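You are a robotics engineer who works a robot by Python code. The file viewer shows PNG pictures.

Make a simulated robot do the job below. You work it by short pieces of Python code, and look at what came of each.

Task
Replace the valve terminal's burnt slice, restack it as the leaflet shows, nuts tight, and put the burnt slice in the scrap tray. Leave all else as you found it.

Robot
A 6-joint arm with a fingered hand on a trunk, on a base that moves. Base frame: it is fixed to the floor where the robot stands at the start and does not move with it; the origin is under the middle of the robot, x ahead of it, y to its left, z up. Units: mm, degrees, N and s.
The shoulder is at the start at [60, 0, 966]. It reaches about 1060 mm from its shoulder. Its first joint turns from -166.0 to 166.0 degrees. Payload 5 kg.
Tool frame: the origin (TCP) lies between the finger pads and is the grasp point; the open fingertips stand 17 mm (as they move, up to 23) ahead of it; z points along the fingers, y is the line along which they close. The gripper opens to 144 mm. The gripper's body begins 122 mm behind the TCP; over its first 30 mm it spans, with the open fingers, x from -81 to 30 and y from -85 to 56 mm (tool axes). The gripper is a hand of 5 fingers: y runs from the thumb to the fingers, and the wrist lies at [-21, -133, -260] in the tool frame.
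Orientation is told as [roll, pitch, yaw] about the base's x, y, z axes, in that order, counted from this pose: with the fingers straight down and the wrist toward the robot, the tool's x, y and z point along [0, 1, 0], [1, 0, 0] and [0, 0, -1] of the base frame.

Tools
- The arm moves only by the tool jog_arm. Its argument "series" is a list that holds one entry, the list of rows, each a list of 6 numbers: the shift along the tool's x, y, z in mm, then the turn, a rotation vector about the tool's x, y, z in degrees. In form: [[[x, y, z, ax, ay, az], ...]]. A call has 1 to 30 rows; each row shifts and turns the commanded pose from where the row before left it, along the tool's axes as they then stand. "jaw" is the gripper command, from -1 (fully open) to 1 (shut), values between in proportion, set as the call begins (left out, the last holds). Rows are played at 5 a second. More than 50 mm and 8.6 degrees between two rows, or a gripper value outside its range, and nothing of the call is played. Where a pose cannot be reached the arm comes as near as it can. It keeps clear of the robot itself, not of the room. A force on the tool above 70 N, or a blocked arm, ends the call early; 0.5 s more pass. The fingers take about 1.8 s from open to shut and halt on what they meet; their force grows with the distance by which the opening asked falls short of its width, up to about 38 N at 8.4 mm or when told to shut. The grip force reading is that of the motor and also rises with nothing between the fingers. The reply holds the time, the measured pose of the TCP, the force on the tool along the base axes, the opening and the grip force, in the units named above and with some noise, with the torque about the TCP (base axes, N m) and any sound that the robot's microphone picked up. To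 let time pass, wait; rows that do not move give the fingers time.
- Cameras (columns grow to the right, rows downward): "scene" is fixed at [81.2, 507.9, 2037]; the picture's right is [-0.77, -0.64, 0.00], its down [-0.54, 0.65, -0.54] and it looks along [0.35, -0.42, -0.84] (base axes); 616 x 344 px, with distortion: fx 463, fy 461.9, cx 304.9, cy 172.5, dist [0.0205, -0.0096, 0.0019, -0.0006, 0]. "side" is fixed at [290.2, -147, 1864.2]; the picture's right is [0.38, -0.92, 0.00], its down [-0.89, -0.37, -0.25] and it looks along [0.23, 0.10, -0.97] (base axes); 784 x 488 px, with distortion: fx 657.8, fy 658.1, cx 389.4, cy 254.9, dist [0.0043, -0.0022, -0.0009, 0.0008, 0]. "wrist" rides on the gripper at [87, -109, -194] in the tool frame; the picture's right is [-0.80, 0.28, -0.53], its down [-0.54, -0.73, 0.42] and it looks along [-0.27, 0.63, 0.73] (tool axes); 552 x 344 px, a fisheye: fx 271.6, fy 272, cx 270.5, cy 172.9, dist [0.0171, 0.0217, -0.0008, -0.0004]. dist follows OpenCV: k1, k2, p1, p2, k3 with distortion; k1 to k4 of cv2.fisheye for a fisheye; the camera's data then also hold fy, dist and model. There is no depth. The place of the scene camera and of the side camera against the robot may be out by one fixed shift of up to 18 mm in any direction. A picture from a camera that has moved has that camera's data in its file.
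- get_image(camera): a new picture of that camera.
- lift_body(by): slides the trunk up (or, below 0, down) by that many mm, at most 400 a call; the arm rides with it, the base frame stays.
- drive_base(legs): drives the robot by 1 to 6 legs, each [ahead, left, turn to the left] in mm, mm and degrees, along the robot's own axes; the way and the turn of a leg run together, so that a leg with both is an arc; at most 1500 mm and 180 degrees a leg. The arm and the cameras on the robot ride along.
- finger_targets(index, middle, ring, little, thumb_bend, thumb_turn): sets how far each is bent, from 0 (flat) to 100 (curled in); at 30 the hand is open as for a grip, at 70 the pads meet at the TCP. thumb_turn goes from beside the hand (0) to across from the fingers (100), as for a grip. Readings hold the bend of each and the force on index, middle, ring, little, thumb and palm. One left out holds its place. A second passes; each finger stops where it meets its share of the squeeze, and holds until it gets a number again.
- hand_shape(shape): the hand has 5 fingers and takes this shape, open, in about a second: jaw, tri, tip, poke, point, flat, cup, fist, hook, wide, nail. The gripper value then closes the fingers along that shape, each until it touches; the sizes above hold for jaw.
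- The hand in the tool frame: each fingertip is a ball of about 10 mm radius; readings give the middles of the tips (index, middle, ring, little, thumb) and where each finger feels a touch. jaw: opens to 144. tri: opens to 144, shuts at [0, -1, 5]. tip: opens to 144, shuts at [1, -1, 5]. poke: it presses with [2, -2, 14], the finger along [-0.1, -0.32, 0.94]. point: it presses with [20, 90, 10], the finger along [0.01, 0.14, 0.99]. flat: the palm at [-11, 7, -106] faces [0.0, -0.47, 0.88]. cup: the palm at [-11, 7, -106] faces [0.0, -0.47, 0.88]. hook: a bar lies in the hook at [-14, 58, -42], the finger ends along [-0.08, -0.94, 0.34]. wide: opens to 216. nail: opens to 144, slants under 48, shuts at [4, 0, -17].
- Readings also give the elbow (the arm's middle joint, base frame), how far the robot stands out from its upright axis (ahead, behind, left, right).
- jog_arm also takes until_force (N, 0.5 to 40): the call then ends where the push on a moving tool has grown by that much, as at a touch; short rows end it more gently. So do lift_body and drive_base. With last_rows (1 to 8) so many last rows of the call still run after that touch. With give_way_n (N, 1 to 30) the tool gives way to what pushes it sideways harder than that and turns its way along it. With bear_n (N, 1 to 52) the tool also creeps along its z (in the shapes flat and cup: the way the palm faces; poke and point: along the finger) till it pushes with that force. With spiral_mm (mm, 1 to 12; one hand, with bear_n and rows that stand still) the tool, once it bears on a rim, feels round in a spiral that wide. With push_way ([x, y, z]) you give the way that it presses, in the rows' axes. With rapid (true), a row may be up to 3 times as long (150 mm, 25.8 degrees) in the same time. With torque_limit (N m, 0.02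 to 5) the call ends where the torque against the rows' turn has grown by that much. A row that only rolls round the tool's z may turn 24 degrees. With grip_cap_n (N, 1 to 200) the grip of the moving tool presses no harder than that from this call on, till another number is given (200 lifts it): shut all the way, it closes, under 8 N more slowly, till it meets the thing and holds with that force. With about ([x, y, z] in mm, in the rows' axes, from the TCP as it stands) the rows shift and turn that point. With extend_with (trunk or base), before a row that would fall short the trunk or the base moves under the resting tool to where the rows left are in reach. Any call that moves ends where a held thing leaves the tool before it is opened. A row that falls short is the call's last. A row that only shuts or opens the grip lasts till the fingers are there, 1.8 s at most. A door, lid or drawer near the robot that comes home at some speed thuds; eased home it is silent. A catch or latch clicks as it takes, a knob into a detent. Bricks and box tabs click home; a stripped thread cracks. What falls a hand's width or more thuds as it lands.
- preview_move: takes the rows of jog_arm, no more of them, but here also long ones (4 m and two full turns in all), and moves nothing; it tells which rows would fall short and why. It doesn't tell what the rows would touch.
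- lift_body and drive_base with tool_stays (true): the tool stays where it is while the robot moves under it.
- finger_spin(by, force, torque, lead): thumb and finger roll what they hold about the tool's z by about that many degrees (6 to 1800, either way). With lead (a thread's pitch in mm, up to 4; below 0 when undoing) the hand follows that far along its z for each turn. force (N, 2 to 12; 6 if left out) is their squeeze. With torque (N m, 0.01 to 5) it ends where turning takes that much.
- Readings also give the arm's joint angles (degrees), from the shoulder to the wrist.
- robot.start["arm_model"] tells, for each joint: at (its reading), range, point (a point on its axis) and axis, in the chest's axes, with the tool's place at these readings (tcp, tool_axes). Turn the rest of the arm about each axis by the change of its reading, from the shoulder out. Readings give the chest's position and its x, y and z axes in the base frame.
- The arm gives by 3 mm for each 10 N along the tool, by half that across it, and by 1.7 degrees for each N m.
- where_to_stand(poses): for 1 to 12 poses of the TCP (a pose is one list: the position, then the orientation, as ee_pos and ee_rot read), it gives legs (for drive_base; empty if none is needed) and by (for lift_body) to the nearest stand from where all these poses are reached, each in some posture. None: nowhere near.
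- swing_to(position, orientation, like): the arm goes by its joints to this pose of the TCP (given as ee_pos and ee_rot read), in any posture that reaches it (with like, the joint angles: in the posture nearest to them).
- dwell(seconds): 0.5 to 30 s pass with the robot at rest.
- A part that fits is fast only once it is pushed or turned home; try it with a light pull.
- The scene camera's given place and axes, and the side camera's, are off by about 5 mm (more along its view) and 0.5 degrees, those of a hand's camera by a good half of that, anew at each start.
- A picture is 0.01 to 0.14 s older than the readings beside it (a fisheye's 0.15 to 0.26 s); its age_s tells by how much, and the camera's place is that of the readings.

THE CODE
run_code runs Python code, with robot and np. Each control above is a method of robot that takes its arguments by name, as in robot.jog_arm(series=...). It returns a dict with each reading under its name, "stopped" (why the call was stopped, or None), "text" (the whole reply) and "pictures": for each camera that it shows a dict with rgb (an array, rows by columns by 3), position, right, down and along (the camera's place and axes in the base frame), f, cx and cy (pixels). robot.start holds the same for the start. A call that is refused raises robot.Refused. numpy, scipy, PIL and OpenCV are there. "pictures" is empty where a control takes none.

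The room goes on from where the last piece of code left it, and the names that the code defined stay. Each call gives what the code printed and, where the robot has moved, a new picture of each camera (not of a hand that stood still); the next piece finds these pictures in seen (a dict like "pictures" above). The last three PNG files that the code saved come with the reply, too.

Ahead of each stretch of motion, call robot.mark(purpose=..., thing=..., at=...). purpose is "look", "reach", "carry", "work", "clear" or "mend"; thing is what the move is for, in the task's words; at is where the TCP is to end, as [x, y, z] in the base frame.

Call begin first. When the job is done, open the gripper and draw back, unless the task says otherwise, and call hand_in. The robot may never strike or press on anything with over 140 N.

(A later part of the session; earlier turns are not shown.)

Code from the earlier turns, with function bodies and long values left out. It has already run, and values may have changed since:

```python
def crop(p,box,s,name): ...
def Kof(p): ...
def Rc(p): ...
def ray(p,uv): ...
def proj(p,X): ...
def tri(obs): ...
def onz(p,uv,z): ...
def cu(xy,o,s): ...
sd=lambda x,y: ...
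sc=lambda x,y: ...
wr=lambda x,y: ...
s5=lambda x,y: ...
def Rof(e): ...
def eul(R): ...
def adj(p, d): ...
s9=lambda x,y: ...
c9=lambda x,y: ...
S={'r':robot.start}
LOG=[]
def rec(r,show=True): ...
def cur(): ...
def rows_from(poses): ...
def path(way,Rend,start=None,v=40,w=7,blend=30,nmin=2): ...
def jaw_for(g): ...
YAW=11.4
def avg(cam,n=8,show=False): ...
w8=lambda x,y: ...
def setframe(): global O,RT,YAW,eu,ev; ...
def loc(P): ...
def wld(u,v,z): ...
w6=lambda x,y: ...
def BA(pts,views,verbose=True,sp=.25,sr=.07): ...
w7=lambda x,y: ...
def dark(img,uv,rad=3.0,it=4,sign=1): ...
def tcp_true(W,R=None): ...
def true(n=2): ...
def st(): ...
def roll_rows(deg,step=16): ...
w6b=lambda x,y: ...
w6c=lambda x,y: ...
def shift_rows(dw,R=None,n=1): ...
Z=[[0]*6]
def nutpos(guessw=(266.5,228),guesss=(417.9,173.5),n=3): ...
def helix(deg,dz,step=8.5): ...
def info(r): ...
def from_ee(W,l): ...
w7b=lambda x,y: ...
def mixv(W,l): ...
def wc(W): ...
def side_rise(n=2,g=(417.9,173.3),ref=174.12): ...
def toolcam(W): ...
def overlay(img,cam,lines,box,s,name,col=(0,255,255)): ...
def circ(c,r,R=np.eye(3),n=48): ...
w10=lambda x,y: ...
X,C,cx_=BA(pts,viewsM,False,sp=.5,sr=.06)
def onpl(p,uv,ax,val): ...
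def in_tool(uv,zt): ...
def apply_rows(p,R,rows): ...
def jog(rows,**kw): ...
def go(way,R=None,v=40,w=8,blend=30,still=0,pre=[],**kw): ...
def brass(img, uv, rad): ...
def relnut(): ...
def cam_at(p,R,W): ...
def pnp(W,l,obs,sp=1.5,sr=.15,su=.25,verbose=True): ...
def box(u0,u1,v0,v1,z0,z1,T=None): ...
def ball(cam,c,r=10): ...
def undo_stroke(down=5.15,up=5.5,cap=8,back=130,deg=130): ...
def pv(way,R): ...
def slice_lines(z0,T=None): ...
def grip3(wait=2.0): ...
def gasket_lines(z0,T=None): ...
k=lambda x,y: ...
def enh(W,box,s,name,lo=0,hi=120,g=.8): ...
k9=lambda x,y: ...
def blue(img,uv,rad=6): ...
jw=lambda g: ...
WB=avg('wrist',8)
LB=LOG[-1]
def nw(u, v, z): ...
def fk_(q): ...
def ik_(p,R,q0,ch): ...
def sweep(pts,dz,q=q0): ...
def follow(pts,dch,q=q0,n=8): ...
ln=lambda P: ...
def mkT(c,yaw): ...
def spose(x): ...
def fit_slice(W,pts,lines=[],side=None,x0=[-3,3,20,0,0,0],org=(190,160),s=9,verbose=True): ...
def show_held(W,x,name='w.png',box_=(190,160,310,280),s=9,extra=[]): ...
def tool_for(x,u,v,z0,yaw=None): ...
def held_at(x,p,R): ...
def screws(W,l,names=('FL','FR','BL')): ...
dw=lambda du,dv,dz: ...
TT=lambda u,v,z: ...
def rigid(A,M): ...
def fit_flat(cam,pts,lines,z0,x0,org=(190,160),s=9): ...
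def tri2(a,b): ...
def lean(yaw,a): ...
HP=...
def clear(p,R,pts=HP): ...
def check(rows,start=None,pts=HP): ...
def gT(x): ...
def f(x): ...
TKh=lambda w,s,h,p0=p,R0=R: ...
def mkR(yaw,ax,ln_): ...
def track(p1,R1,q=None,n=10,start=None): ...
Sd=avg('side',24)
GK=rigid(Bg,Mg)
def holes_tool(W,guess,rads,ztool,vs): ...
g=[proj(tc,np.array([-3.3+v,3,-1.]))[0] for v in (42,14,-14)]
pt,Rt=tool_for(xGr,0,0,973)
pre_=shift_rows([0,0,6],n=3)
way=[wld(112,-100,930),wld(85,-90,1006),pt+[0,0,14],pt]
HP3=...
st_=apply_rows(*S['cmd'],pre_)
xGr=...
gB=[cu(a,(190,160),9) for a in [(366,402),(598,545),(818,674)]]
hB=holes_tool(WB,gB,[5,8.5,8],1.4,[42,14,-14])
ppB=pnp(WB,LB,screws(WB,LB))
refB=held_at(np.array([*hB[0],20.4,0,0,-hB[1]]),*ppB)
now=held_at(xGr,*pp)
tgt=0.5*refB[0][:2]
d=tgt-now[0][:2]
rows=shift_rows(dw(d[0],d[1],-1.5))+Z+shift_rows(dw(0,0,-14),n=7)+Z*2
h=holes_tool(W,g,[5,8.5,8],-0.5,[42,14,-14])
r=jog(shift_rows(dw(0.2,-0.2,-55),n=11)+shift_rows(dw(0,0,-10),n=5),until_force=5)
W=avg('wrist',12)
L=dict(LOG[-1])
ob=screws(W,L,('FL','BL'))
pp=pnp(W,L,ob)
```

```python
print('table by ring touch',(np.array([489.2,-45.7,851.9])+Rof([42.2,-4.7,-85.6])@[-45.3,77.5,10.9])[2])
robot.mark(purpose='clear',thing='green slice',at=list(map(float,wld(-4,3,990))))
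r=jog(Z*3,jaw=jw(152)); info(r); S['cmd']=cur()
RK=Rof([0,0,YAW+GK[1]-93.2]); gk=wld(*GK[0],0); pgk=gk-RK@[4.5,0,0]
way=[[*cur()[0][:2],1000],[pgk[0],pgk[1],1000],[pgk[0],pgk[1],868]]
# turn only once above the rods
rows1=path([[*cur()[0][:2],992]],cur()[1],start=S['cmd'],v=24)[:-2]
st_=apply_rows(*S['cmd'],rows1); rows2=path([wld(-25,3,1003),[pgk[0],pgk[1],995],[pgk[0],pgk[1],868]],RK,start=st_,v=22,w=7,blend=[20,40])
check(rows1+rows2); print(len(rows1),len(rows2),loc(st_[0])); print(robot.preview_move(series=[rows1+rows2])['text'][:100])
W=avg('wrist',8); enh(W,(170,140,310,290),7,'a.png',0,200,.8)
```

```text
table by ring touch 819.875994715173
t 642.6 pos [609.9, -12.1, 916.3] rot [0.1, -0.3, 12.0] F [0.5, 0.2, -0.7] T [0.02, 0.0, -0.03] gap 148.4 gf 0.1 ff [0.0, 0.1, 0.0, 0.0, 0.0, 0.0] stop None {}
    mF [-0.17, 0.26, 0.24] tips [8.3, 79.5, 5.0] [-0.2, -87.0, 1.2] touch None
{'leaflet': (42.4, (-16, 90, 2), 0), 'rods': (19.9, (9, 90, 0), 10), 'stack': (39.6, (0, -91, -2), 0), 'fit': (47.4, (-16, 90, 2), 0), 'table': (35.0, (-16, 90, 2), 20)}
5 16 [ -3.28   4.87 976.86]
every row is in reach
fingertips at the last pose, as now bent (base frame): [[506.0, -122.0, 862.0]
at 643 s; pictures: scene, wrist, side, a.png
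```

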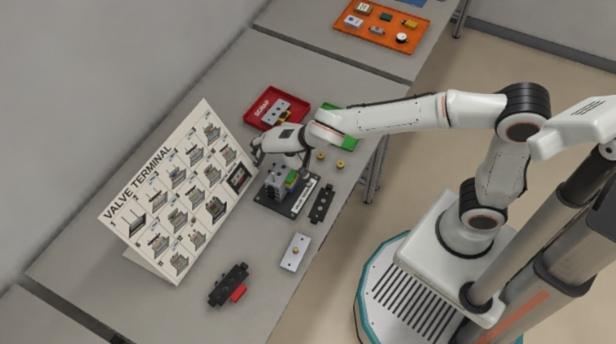

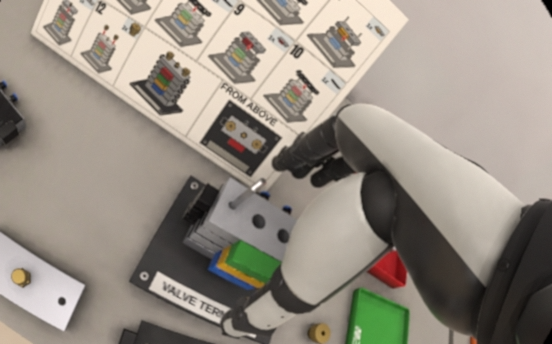

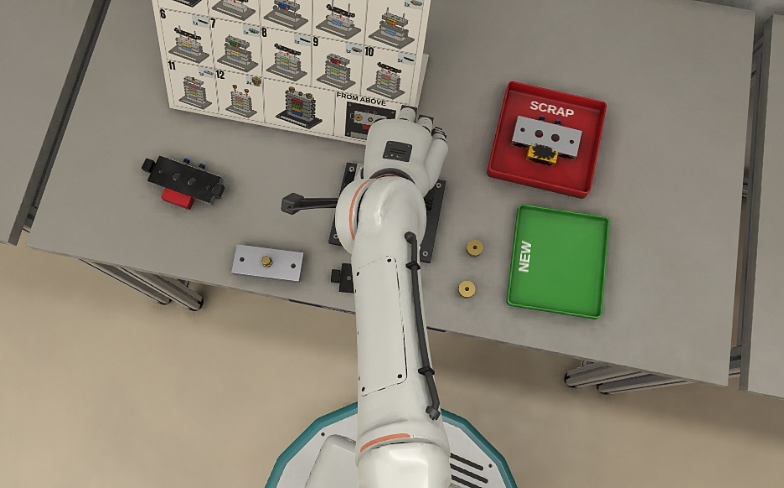

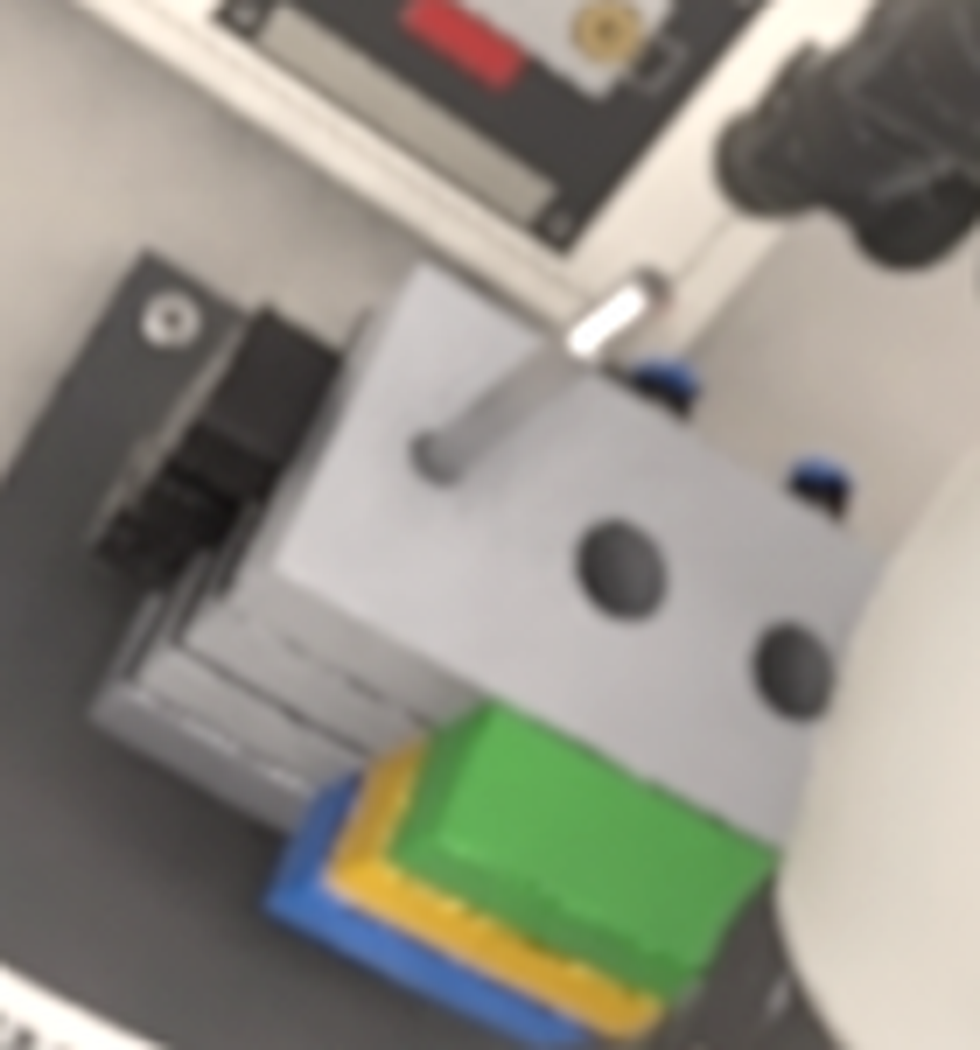

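```python
robot.mark(purpose='reach',thing='gasket',at=[float(pgk[0]),float(pgk[1]),837.3])
r=jog(rows1+rows2+Z*3); info(r); print(r['fingertips'])
W=avg('wrist',16); L=dict(LOG[-1]); ob=screws(W,L,('FL','FR','BL')); pp=pnp(W,L,ob); cw=cam_at(*pp,W)
TK4=mkT(gk,YAW+GK[1])
W2=dict(W); W2['rgb']=(np.clip(W['rgb']/200.,0,1)**.8*255).astype(np.uint8)
overlay(W2,cw,gasket_lines(819.8,TK4),(180,160,320,330),6,'w.png')
```

```text
t 647.5 pos [478.4, -47.0, 866.2] rot [0.0, 0.0, -75.7] F [1.1, -0.1, -0.1] T [0.02, -0.02, 0.01] gap 148.4 gf 0.1 ff [0.0, 0.1, 0.0, 0.0, 0.0, 0.0] stop None {}
    mF [0.19, -0.25, -0.17] tips [7.3, 81.7, 5.3] [-0.2, -87.0, 1.2] touch None
[[7.3, 81.7, 5.3], [-14.6, 85.7, 2.9], [-38.8, 86.7, -2.2], [-61.0, 83.7, -29.4], [-0.2, -87.0, 1.2]]
pnp corr [ 0.22 -0.16  2.11  0.45 -0.25 -0.24] res [ 0.63  0.65 -0.72  0.31 -0.06 -0.92]
at 648 s; pictures: scene, wrist, side, w.png
```

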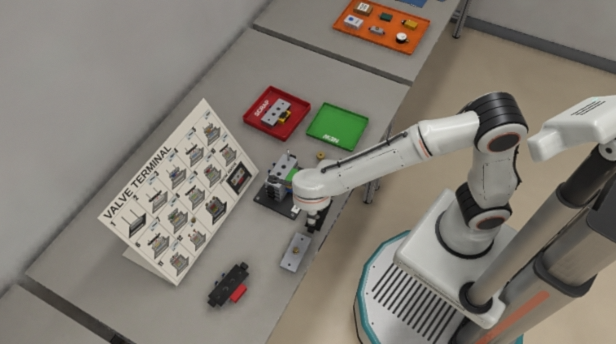

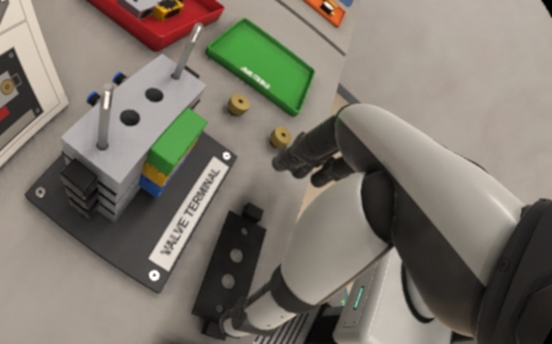

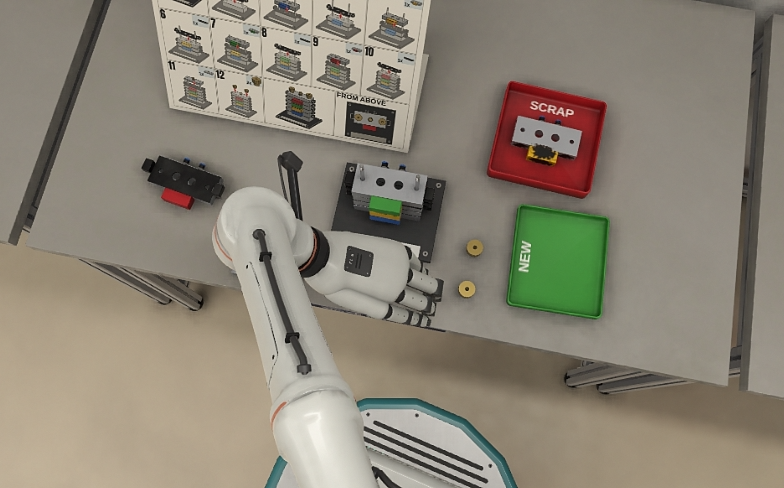

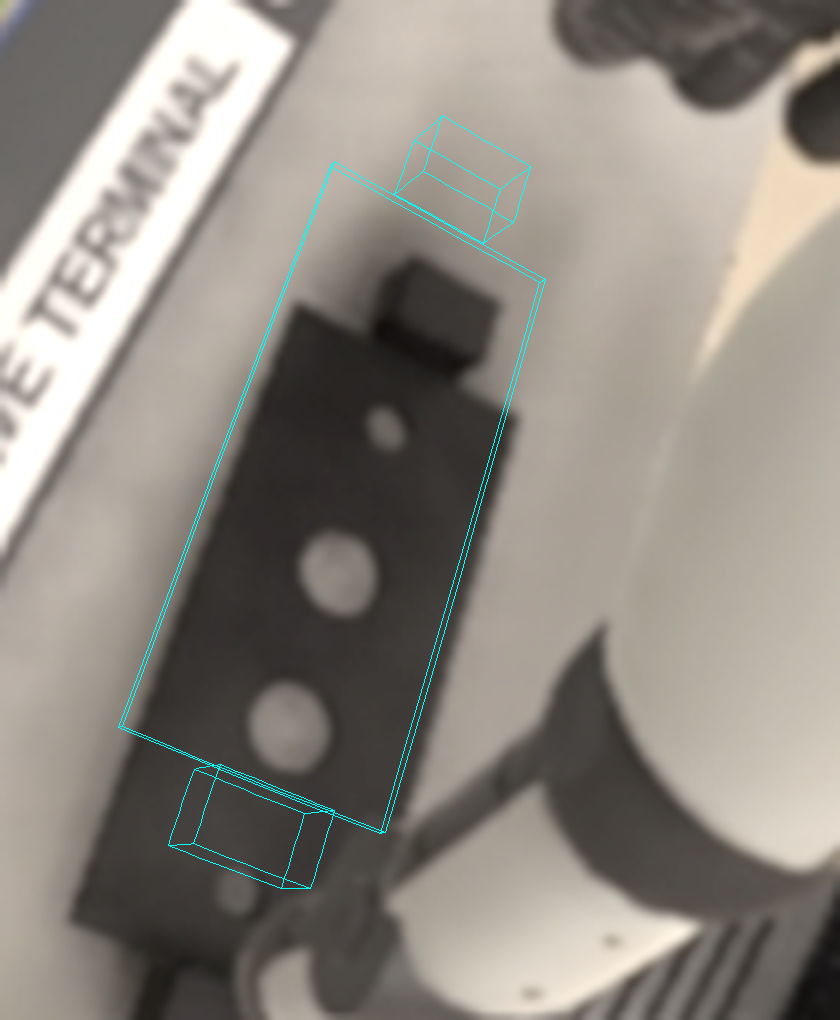

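```python
Sc2=avg('scene',16); Sd2=avg('side',16)
enh(Sc2,(265,170,365,280),8,'c.png',0,220,.8)
gh=[dark(W['rgb'],cu(a,(180,160),6),rad=rr,it=6,sign=-1) for a,rr in [((386,428),4.5),((338,573),8),((290,727),8.5)]]
A=np.array([loc(onz(cw,a,821)) for a in gh]); print(A); print(rigid(A,np.array([[0,-42],[0,-14],[0,14]])))
print(loc(cur()[0]),loc(pp[0]),eul(pp[1]))
c0=cam_at(*cur(),W); print([loc(onz(c0,a,821)) for a in gh])
pl=[np.array([X[k]+[3*np.cos(t),3*np.sin(t),0] for t in np.linspace(0,6.3,20)]) for k in ('FL','FR','BR','BL')]
overlay(W,c0,pl+slice_lines(897)+gasket_lines(819.8,TK4),(0,0,400,344),3,'w.png')
print(GK,gk,loc(gk))
```

```text
[[-135.05  -14.22  821.  ]
 [-137.87   13.99  821.  ]
 [-140.71   41.77  821.  ]]
(array([-139.29,   27.84]), np.float64(5.769866405139812), np.float64(1.004793146415083))
[-139.08   -3.4   866.2 ] [-138.9    -3.59  868.31] [  0.35   0.38 -75.94]
[array([-134.81,  -13.26,  821.  ]), array([-137.66,   14.77,  821.  ]), array([-140.53,   42.33,  821.  ])]
(array([-133.71,   -2.3 ]), np.float64(6.222586053373106), np.float64(1.0025347735079595)) [483.45 -44.86   0.  ] [-133.71   -2.3     0.  ]
at 648 s; pictures: c.png, w.png
```

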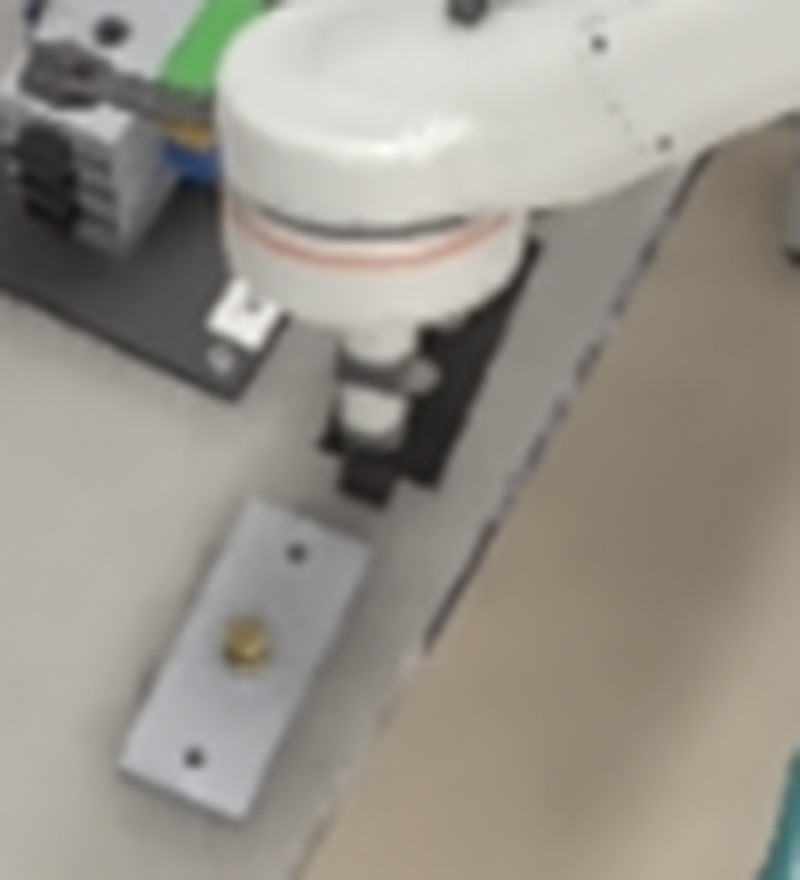

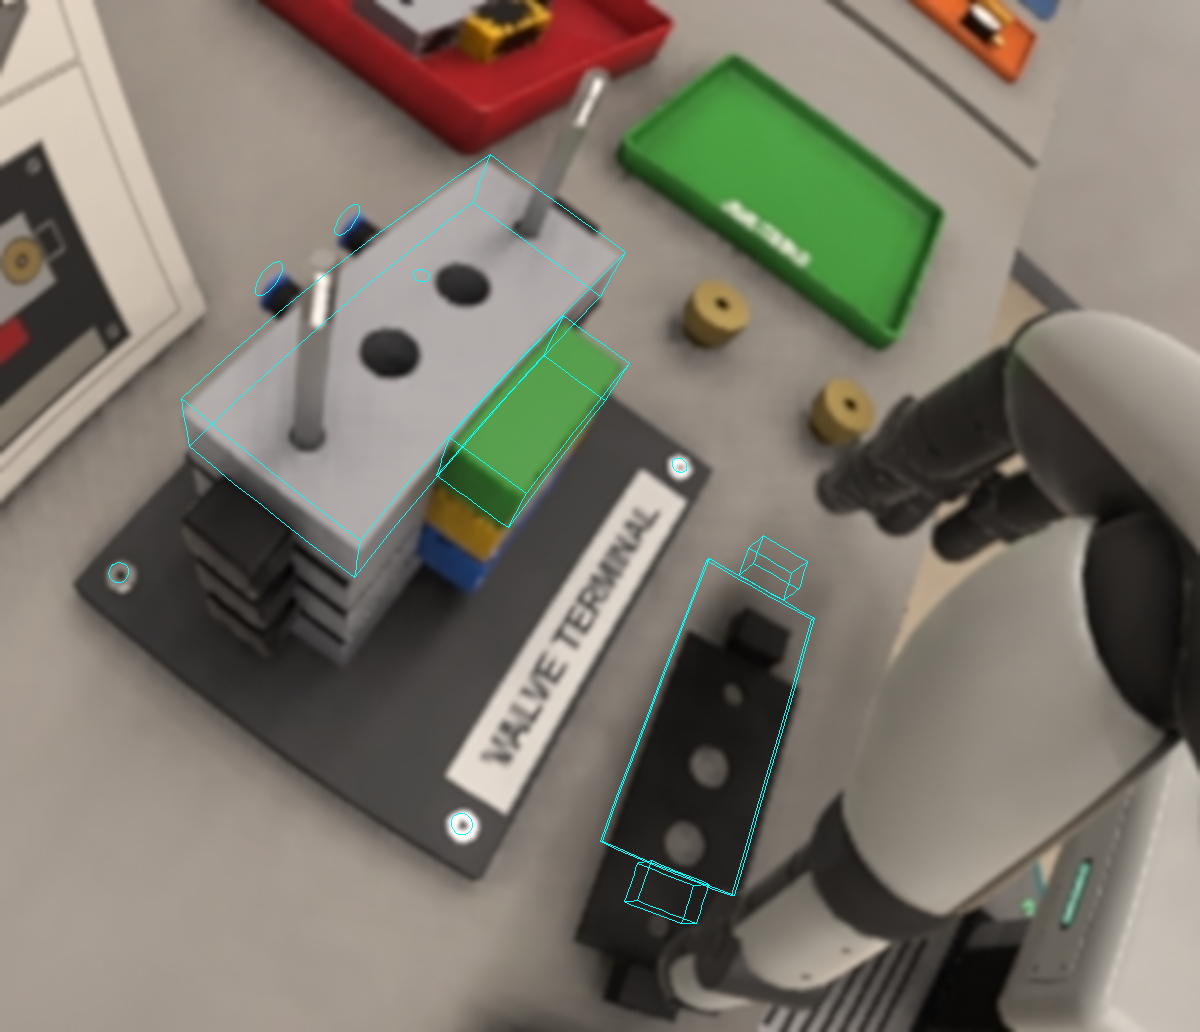

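```python
enh(Sd,(225,235,315,290),10,'s.png',0,230,.9)
enh(W,(255,95,375,200),8,'w.png',0,160,.7)
enh(Sd2,(370,240,460,335),9,'a.png',0,230,.9)
r0=robot.get_image(camera='wrist')['pictures']['wrist']
print(S['r']['bend'],S['r']['fingertips'])
```

```text
[30.0, 29.0, 28.0, 27.0, 36.0, 97.0] [[7.3, 81.7, 5.3], [-14.6, 85.7, 2.9], [-38.8, 86.7, -2.2], [-61.0, 83.7, -29.4], [-0.2, -87.0, 1.2]]
at 648 s; pictures: s.png, w.png, a.png
```

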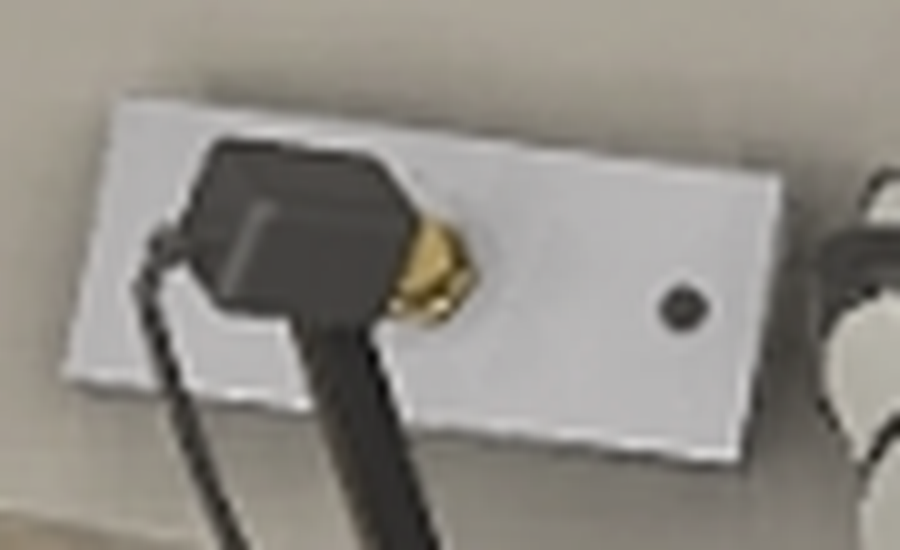

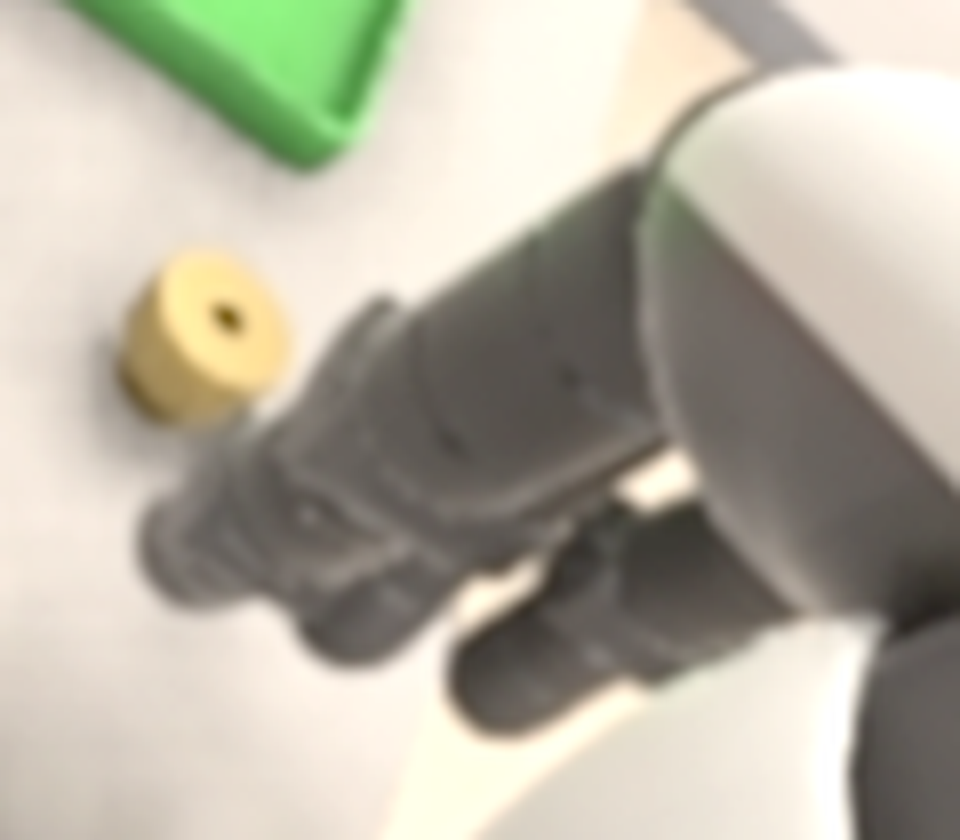

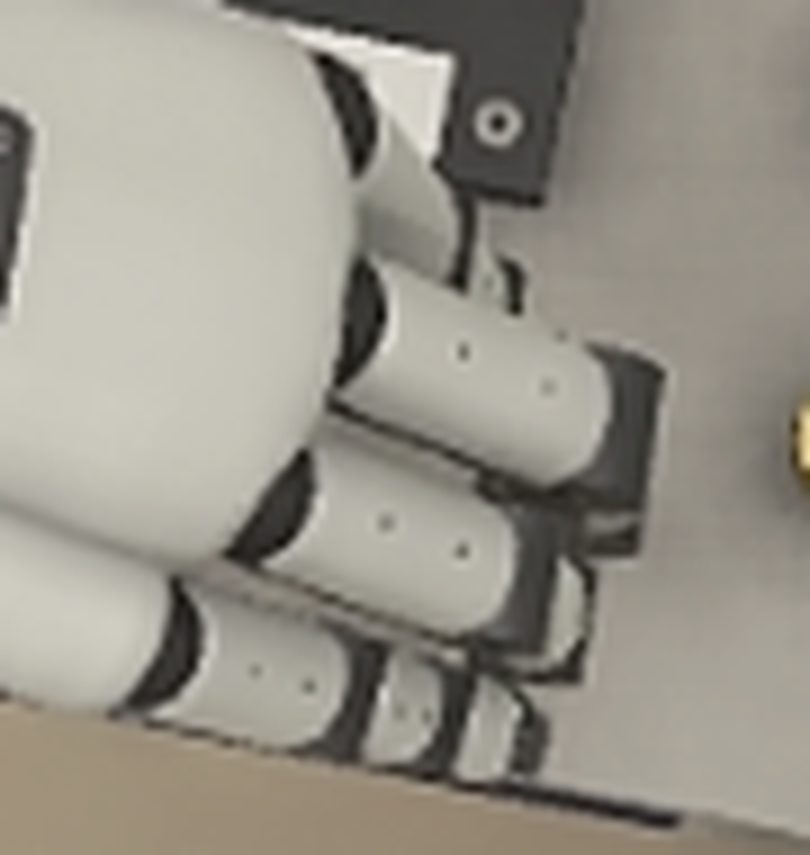

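```python
E=np.array([loc(onz(C['side'],cu(a,(225,235),10),833)) for a in [(118,95),(783,177),(742,462),(64,378),(685,308)]]); print(E)
EP=rigid(E,np.array([[24,54.5],[24,-54.5],[-24,-54.5],[-24,54.5],[0,-42]])); print(EP)
robot.mark(purpose='mend',thing='hand (kinked index finger)',at=list(map(float,cur()[0])))
r=rec(robot.hand_shape(shape='wide')); print(r['fingertips'],r['bend']); S['cmd']=cur()
W=avg('wrist',8); enh(W,(255,95,375,200),8,'w.png',0,160,.7)
```

```text
[[-121.74  229.04  833.  ]
 [-113.78  119.97  833.  ]
 [-160.98  115.61  833.  ]
 [-169.1   225.6   833.  ]
 [-138.13  130.46  833.  ]]
(array([-141.38,  172.55]), np.float64(4.2957663634950745), np.float64(1.0045255601745093))
t 648.4 pos [478.4, -47.1, 866.4] rot [0.0, 0.0, -75.7] F [-0.4, 1.0, 1.0] T [0.0, -0.01, -0.01] gap 213.3 gf 0.0 ff [0.1, 0.1, 0.1, 0.0, 0.0, 0.2] stop None {}
[[8.0, 116.5, -22.3], [-16.2, 117.6, -23.0], [-38.7, 115.5, -25.6], [-64.8, 111.2, -54.2], [-0.1, -118.2, -22.3]] [14.0, 16.0, 14.0, 0.0, 0.0, 100.0]
at 648 s; pictures: scene, wrist, side, w.png
```

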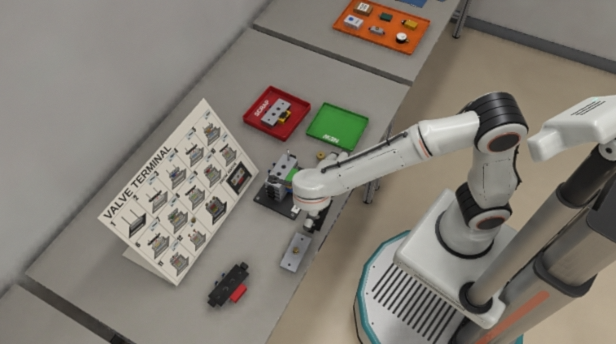

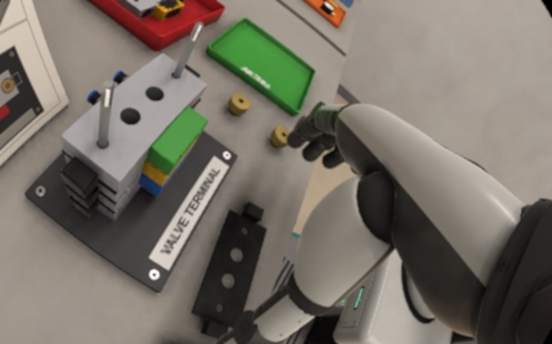

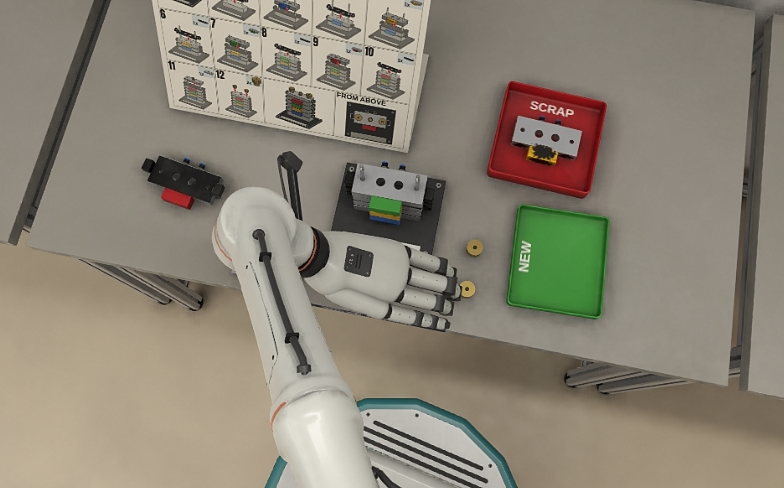

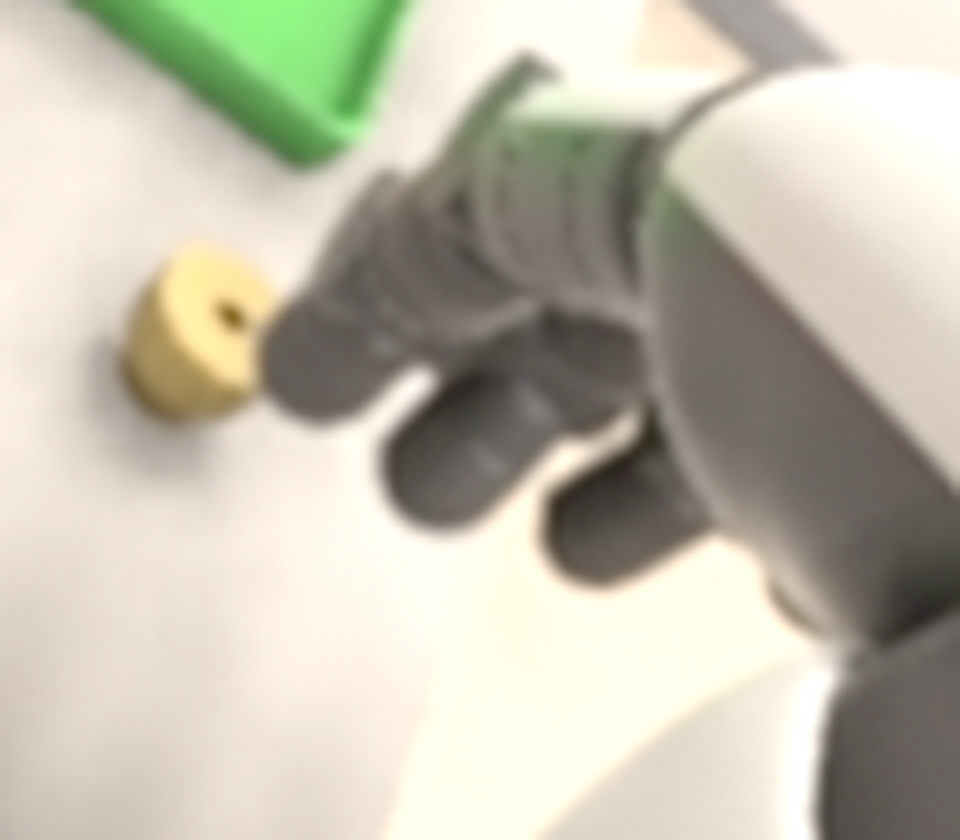

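```python
gk=wld(-139.2,28.2,0); RK=Rof([0,0,YAW+5.8-3.2-90]); TK4=mkT(gk,YAW+5.8)
pgk=gk-RK@[4.5,0,0]
robot.mark(purpose='reach',thing='gasket',at=[float(pgk[0]),float(pgk[1]),837.3])
q=pgk+RK@[0,7.4,0]
r=go([[q[0],q[1],866],[q[0],q[1],853]],RK,v=8,blend=8,still=4,jaw=jw(152),grip_cap_n=6); info(r); print(r['fingertips'])
W=avg('wrist',16); L=dict(LOG[-1]); tc=cam_at(np.zeros(3),np.eye(3),W)
def gholes(W,x,zt,vs=(-42,-14,14),sign=-1):
    # gasket holes in tool frame; x=(cx,cy,angle) guess, long axis along tool y
    tc=cam_at(np.zeros(3),np.eye(3),W); P=[]
    for v in vs:
        a=np.radians(x[2]); gq=np.array([x[0]-v*np.sin(a),x[1]-v*np.cos(a),zt]); uv=dark(W['rgb'],proj(tc,gq)[0],rad=(5 if abs(v)>20 else 9)*245/np.linalg.norm(gq-tc['position']),it=8,sign=sign); o,d=ray(tc,uv); P.append(o+d*(zt-o[2])/d[2])
    P=np.array(P); s=-np.array(vs,float); k=np.polyfit(s,P[:,0],1); m=np.polyfit(s,P[:,1],1)
    return np.array([k[1],m[1],np.degrees(np.arctan2(k[0],m[0]))]),np.hypot(k[0],m[0]),P
zt=cur()[0][2]-820.9
print(gholes(W,[4.5,-7.4,3.2],zt))
W2=dict(W); W2['rgb']=(np.clip(W['rgb']/200.,0,1)**.8*255).astype(np.uint8)
overlay(W2,wc(W),gasket_lines(819.8,TK4),(180,160,320,344),6,'w.png')
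```

```text
t 651.0 pos [470.0, -23.6, 854.6] rot [-0.1, 0.0, -76.2] F [-0.2, 0.7, -0.5] T [-0.02, -0.01, 0.02] gap 153.2 gf 0.0 ff [0.0, 0.0, 0.0, 0.1, 0.0, 0.0] stop None {}
    mF [0.04, -0.35, -0.08] tips [9.6, 84.6, 2.2] [-0.3, -86.8, -0.3] touch None
[[9.6, 84.6, 2.2], [-14.2, 85.8, 4.3], [-39.1, 86.9, -2.1], [-61.4, 84.5, -29.3], [-0.3, -86.8, -0.3]]
(array([ 3.77, -6.4 ,  3.75]), np.float64(1.0140770359183504), array([[  6.5 ,  36.01,  33.7 ],
       [  4.81,   7.95,  33.7 ],
       [  2.78, -20.66,  33.7 ]]))
at 651 s; pictures: scene, wrist, side, w.png
```

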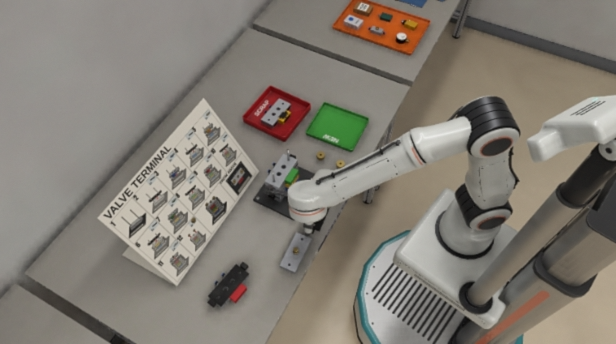

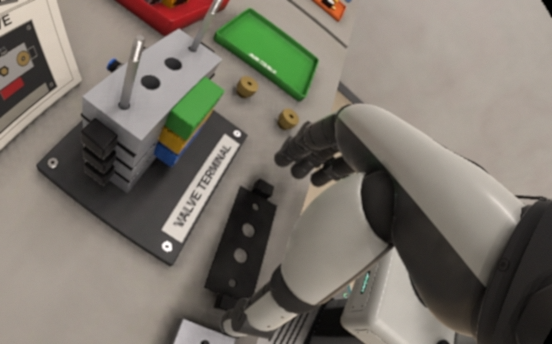

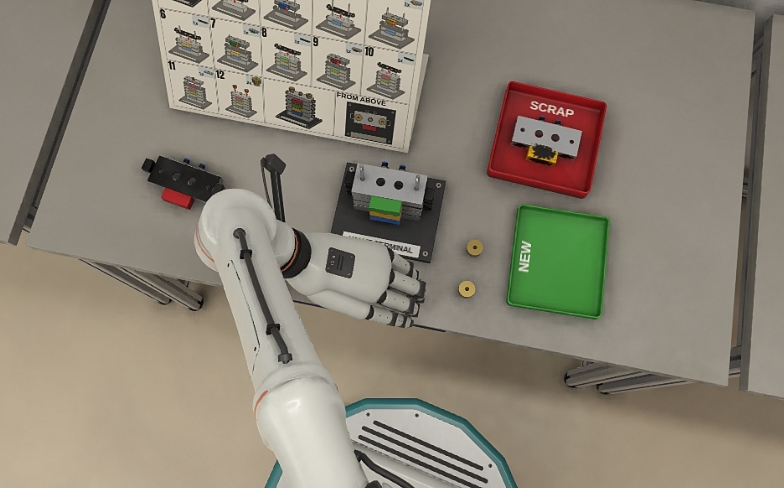

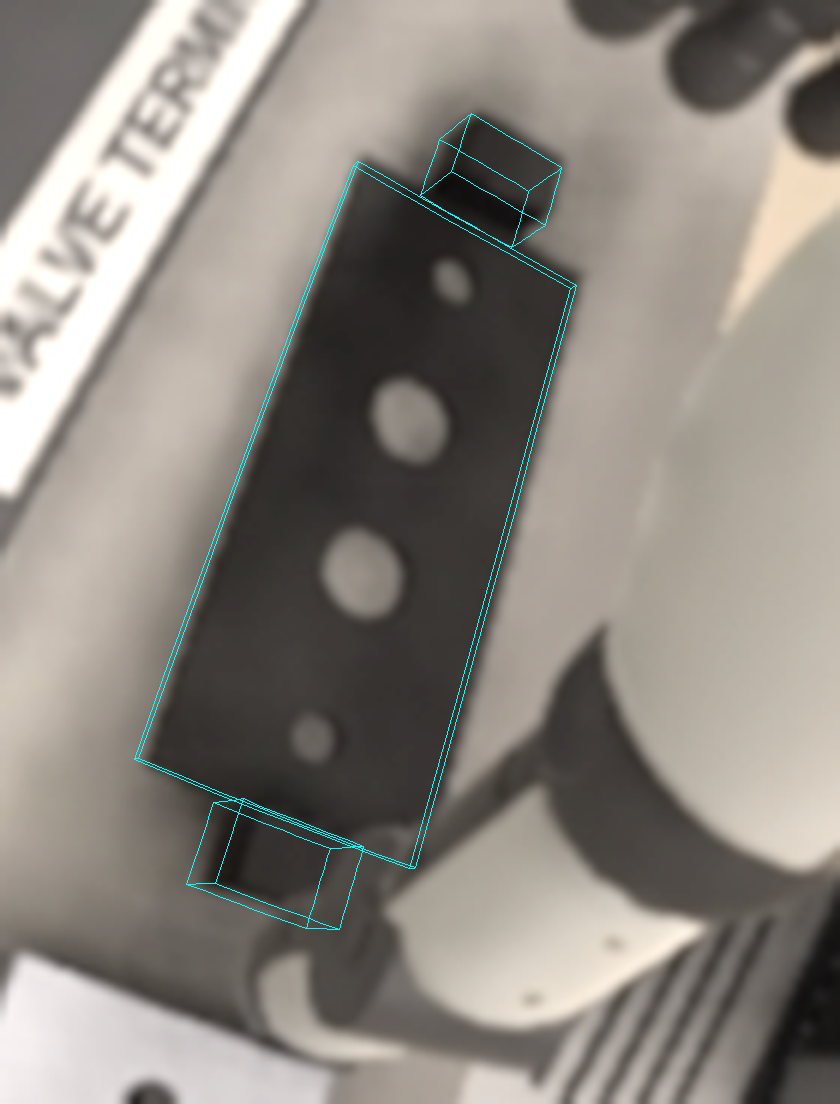

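```python
print(gholes(W,[4,-6.5,3.5],zt,vs=(-42,-14,14,42)))
S['cmd']=cur()
r=jog([[-0.3,0,4,0,0,0],[0,0,4,0,0,0],[0,0,4,0,0,0],[0,0.5,2.5,0,0,0],[0,2,0.8,0,0,0],[0,2,0.8,0,0,0],[0,1,1,0,0,0]]+Z*3,until_force=4); info(r); print(loc(cur()[0]))
W=avg('wrist',16); zt=cur()[0][2]-820.9
print(gholes(W,[4,-9,3.5],zt,vs=(-42,-14,14)))
enh(W,(190,140,330,344),5,'w.png',0,200,.8)
```

```text
(array([ 3.67, -6.34,  3.99]), np.float64(1.0115889856067786), array([[  6.5 ,  36.01,  33.7 ],
       [  4.81,   7.95,  33.7 ],
       [  2.78, -20.66,  33.7 ],
       [  0.61, -48.64,  33.7 ]]))
t 652.5 pos [469.1, -21.8, 843.5] rot [0.0, 0.0, -76.2] F [0.6, -0.3, 0.1] T [0.01, 0.04, 0.04] gap 151.1 gf 0.0 ff [0.0, 0.1, 0.1, 0.1, 0.1, 0.0] stop stopped in row 5: the force on the tool changed by as much as was asked; the commanded pose now lies on the row's line, as far along as the tool got {}
    mF None tips [9.6, 84.6, 2.2] [-0.4, -87.8, 0.6] touch None
[-143.23   23.14  843.5 ]
(array([ 4.32, -5.48,  3.77]), np.float64(1.0037847535017785), array([[  7.21,  36.58,  22.6 ],
       [  5.02,   8.54,  22.6 ],
       [  3.51, -19.51,  22.6 ]]))
at 652 s; pictures: scene, wrist, side, w.png
```

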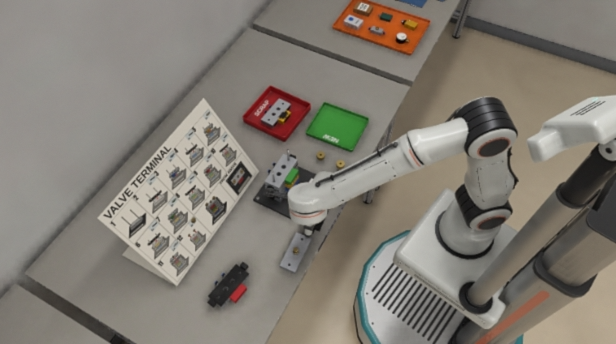

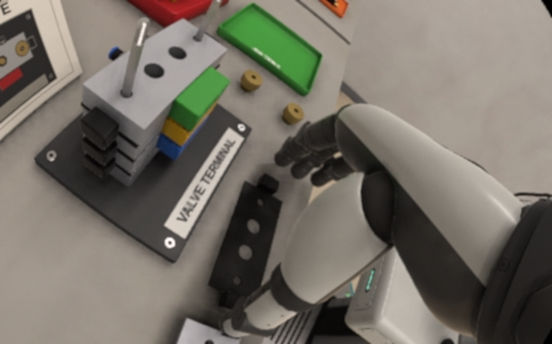

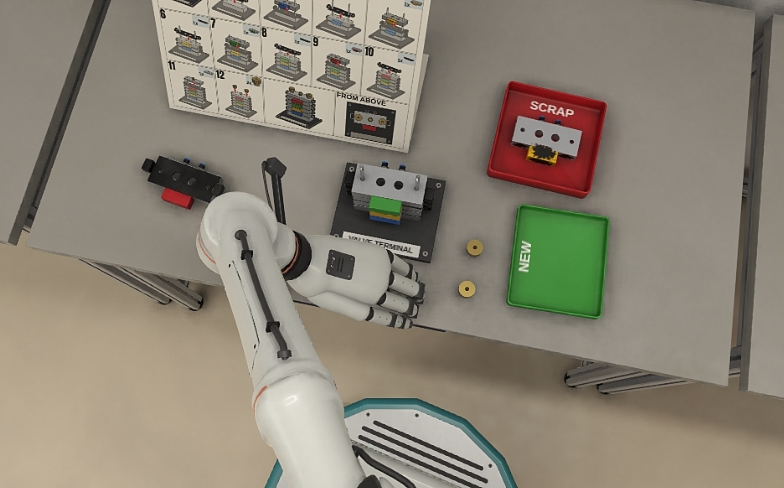

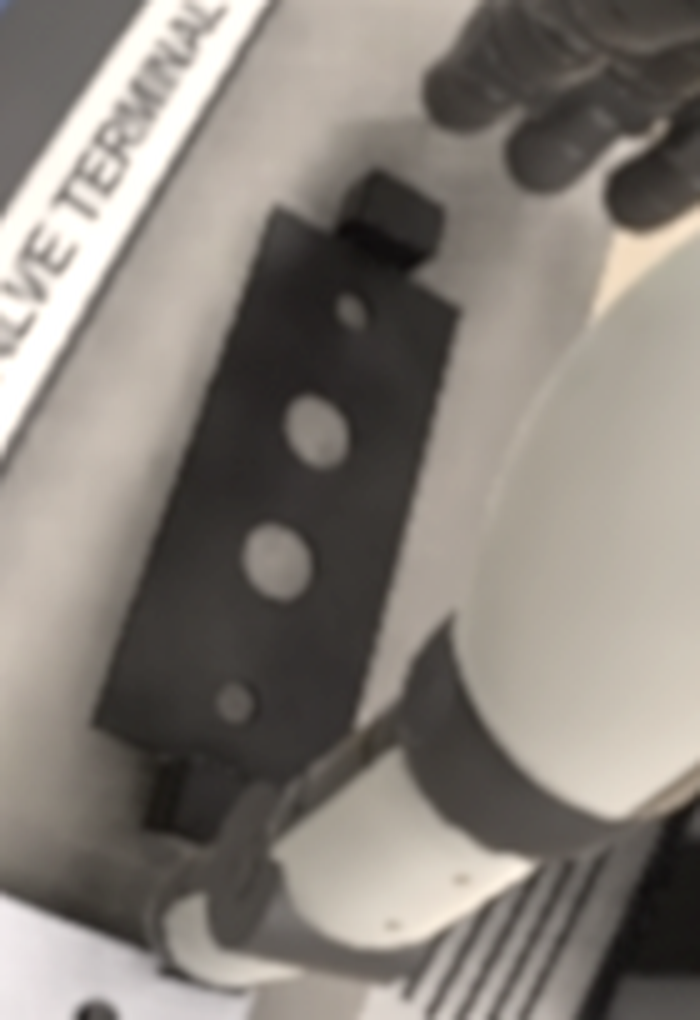

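```python
S['cmd']=cur()
r=jog([[0,2.5,0,0,0,0],[0,2.5,1,0,0,0],[0,2,1,0,0,0],[0,2,1,0,0,0],[0,2,1,0,0,0],[0,1,1,0,0,0]]+Z*3,until_force=4); info(r); print(loc(cur()[0]))
W=avg('wrist',16); zt=cur()[0][2]-820.9
print(gholes(W,[4,-9,3.5],zt,vs=(-42,-14,14)))
enh(W,(190,140,330,344),5,'w.png',0,200,.8)
```

```text
t 654.4 pos [472.9, -33.6, 836.9] rot [-0.1, -0.1, -76.2] F [0.8, -1.1, 0.0] T [0.01, 0.01, 0.02] gap 152.4 gf 0.0 ff [0.0, 0.0, 0.0, 0.1, 0.0, 0.1] stop None {}
    mF [-0.22, -0.17, 0.05] tips [9.6, 84.6, 2.2] [-0.4, -87.8, 0.6] touch None
[-141.83   10.83  836.9 ]
(array([ 5.18, -6.33,  3.97]), np.float64(0.9965269583716834), array([[  8.19,  35.53,  16.  ],
       [  5.92,   7.39,  16.  ],
       [  4.32, -20.15,  16.  ]]))
at 654 s; pictures: scene, wrist, side, w.png
```

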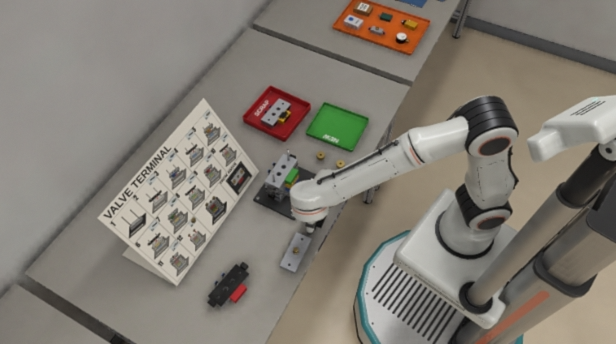

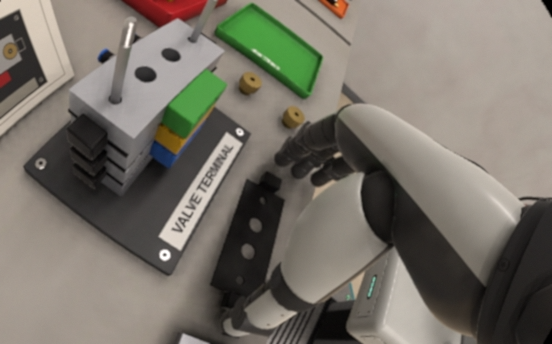

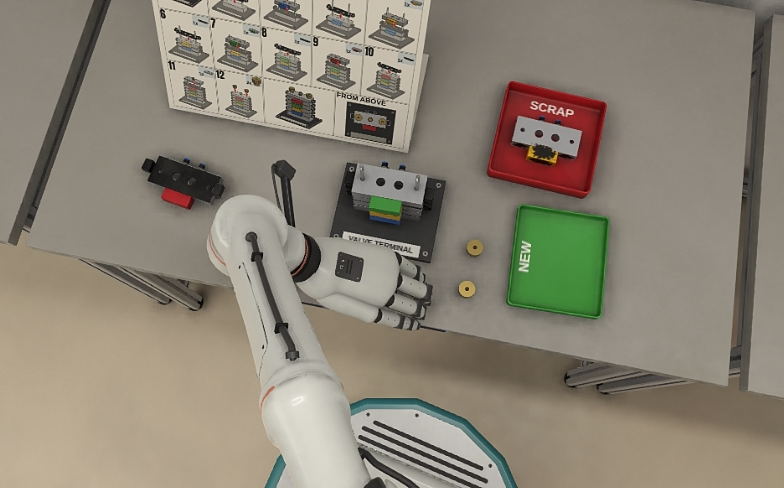

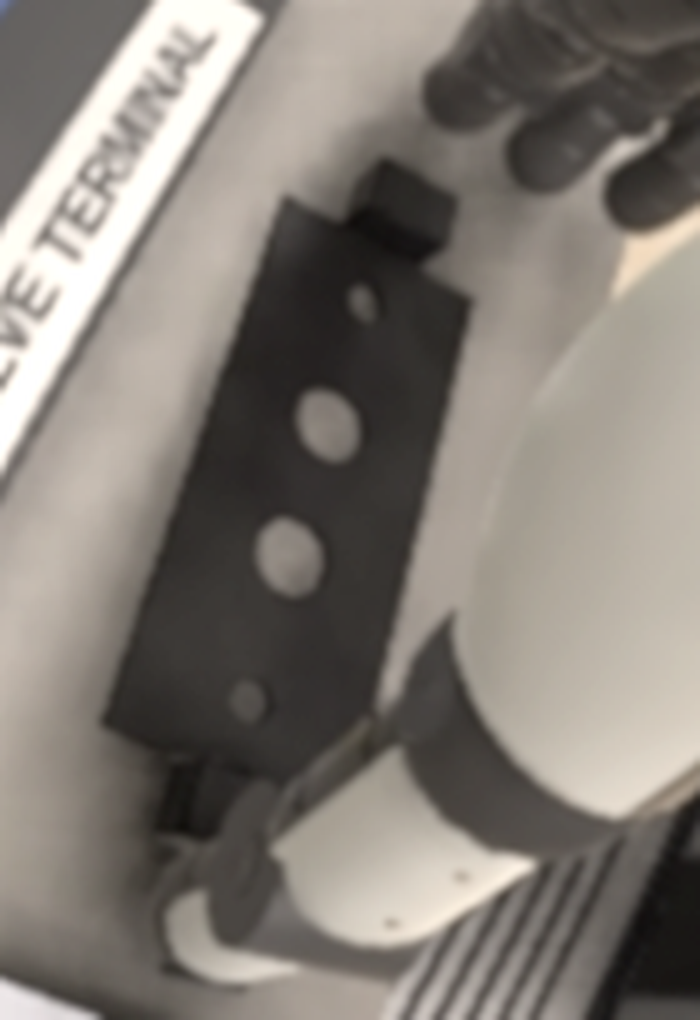

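```python
r=jog([[0.2,-3,0,0,0,0],[0.2,-2.8,0,0,0,0]]+Z*5,jaw=jw(132),grip_cap_n=6); info(r); print(r['fingertips'])
W=avg('wrist',16); zt=cur()[0][2]-820.9
print(gholes(W,[4.8,0,3.8],zt,vs=(-42,-14,14)))
enh(W,(190,140,330,344),5,'w.png',0,200,.8)
```

```text
t 656.3 pos [473.4, -27.6, 837.6] rot [-0.1, 0.0, -76.2] F [0.4, 0.8, 1.2] T [0.13, 0.02, -0.02] gap 135.7 gf 5.3 ff [4.6, 0.0, 0.0, 0.0, 5.1, 0.1] stop None {}
    mF [-0.17, 0.21, 0.62] tips [8.9, 75.2, 4.9] [-0.1, -81.0, 3.6] touch [[7.9, 66.9, 4.0], None, None, None, [-0.2, -71.9, 4.7]]
[[8.9, 75.2, 4.9], [-14.4, 73.1, 6.0], [-39.4, 68.8, -0.3], [-61.2, 68.9, -21.5], [-0.1, -81.0, 3.6]]
(array([ 3.94, -1.79,  3.04]), np.float64(1.0151415398190673), array([[  6.17,  40.72,  16.7 ],
       [  4.76,  12.53,  16.7 ],
       [  3.16, -16.05,  16.7 ]]))
at 656 s; pictures: scene, wrist, side, w.png
```

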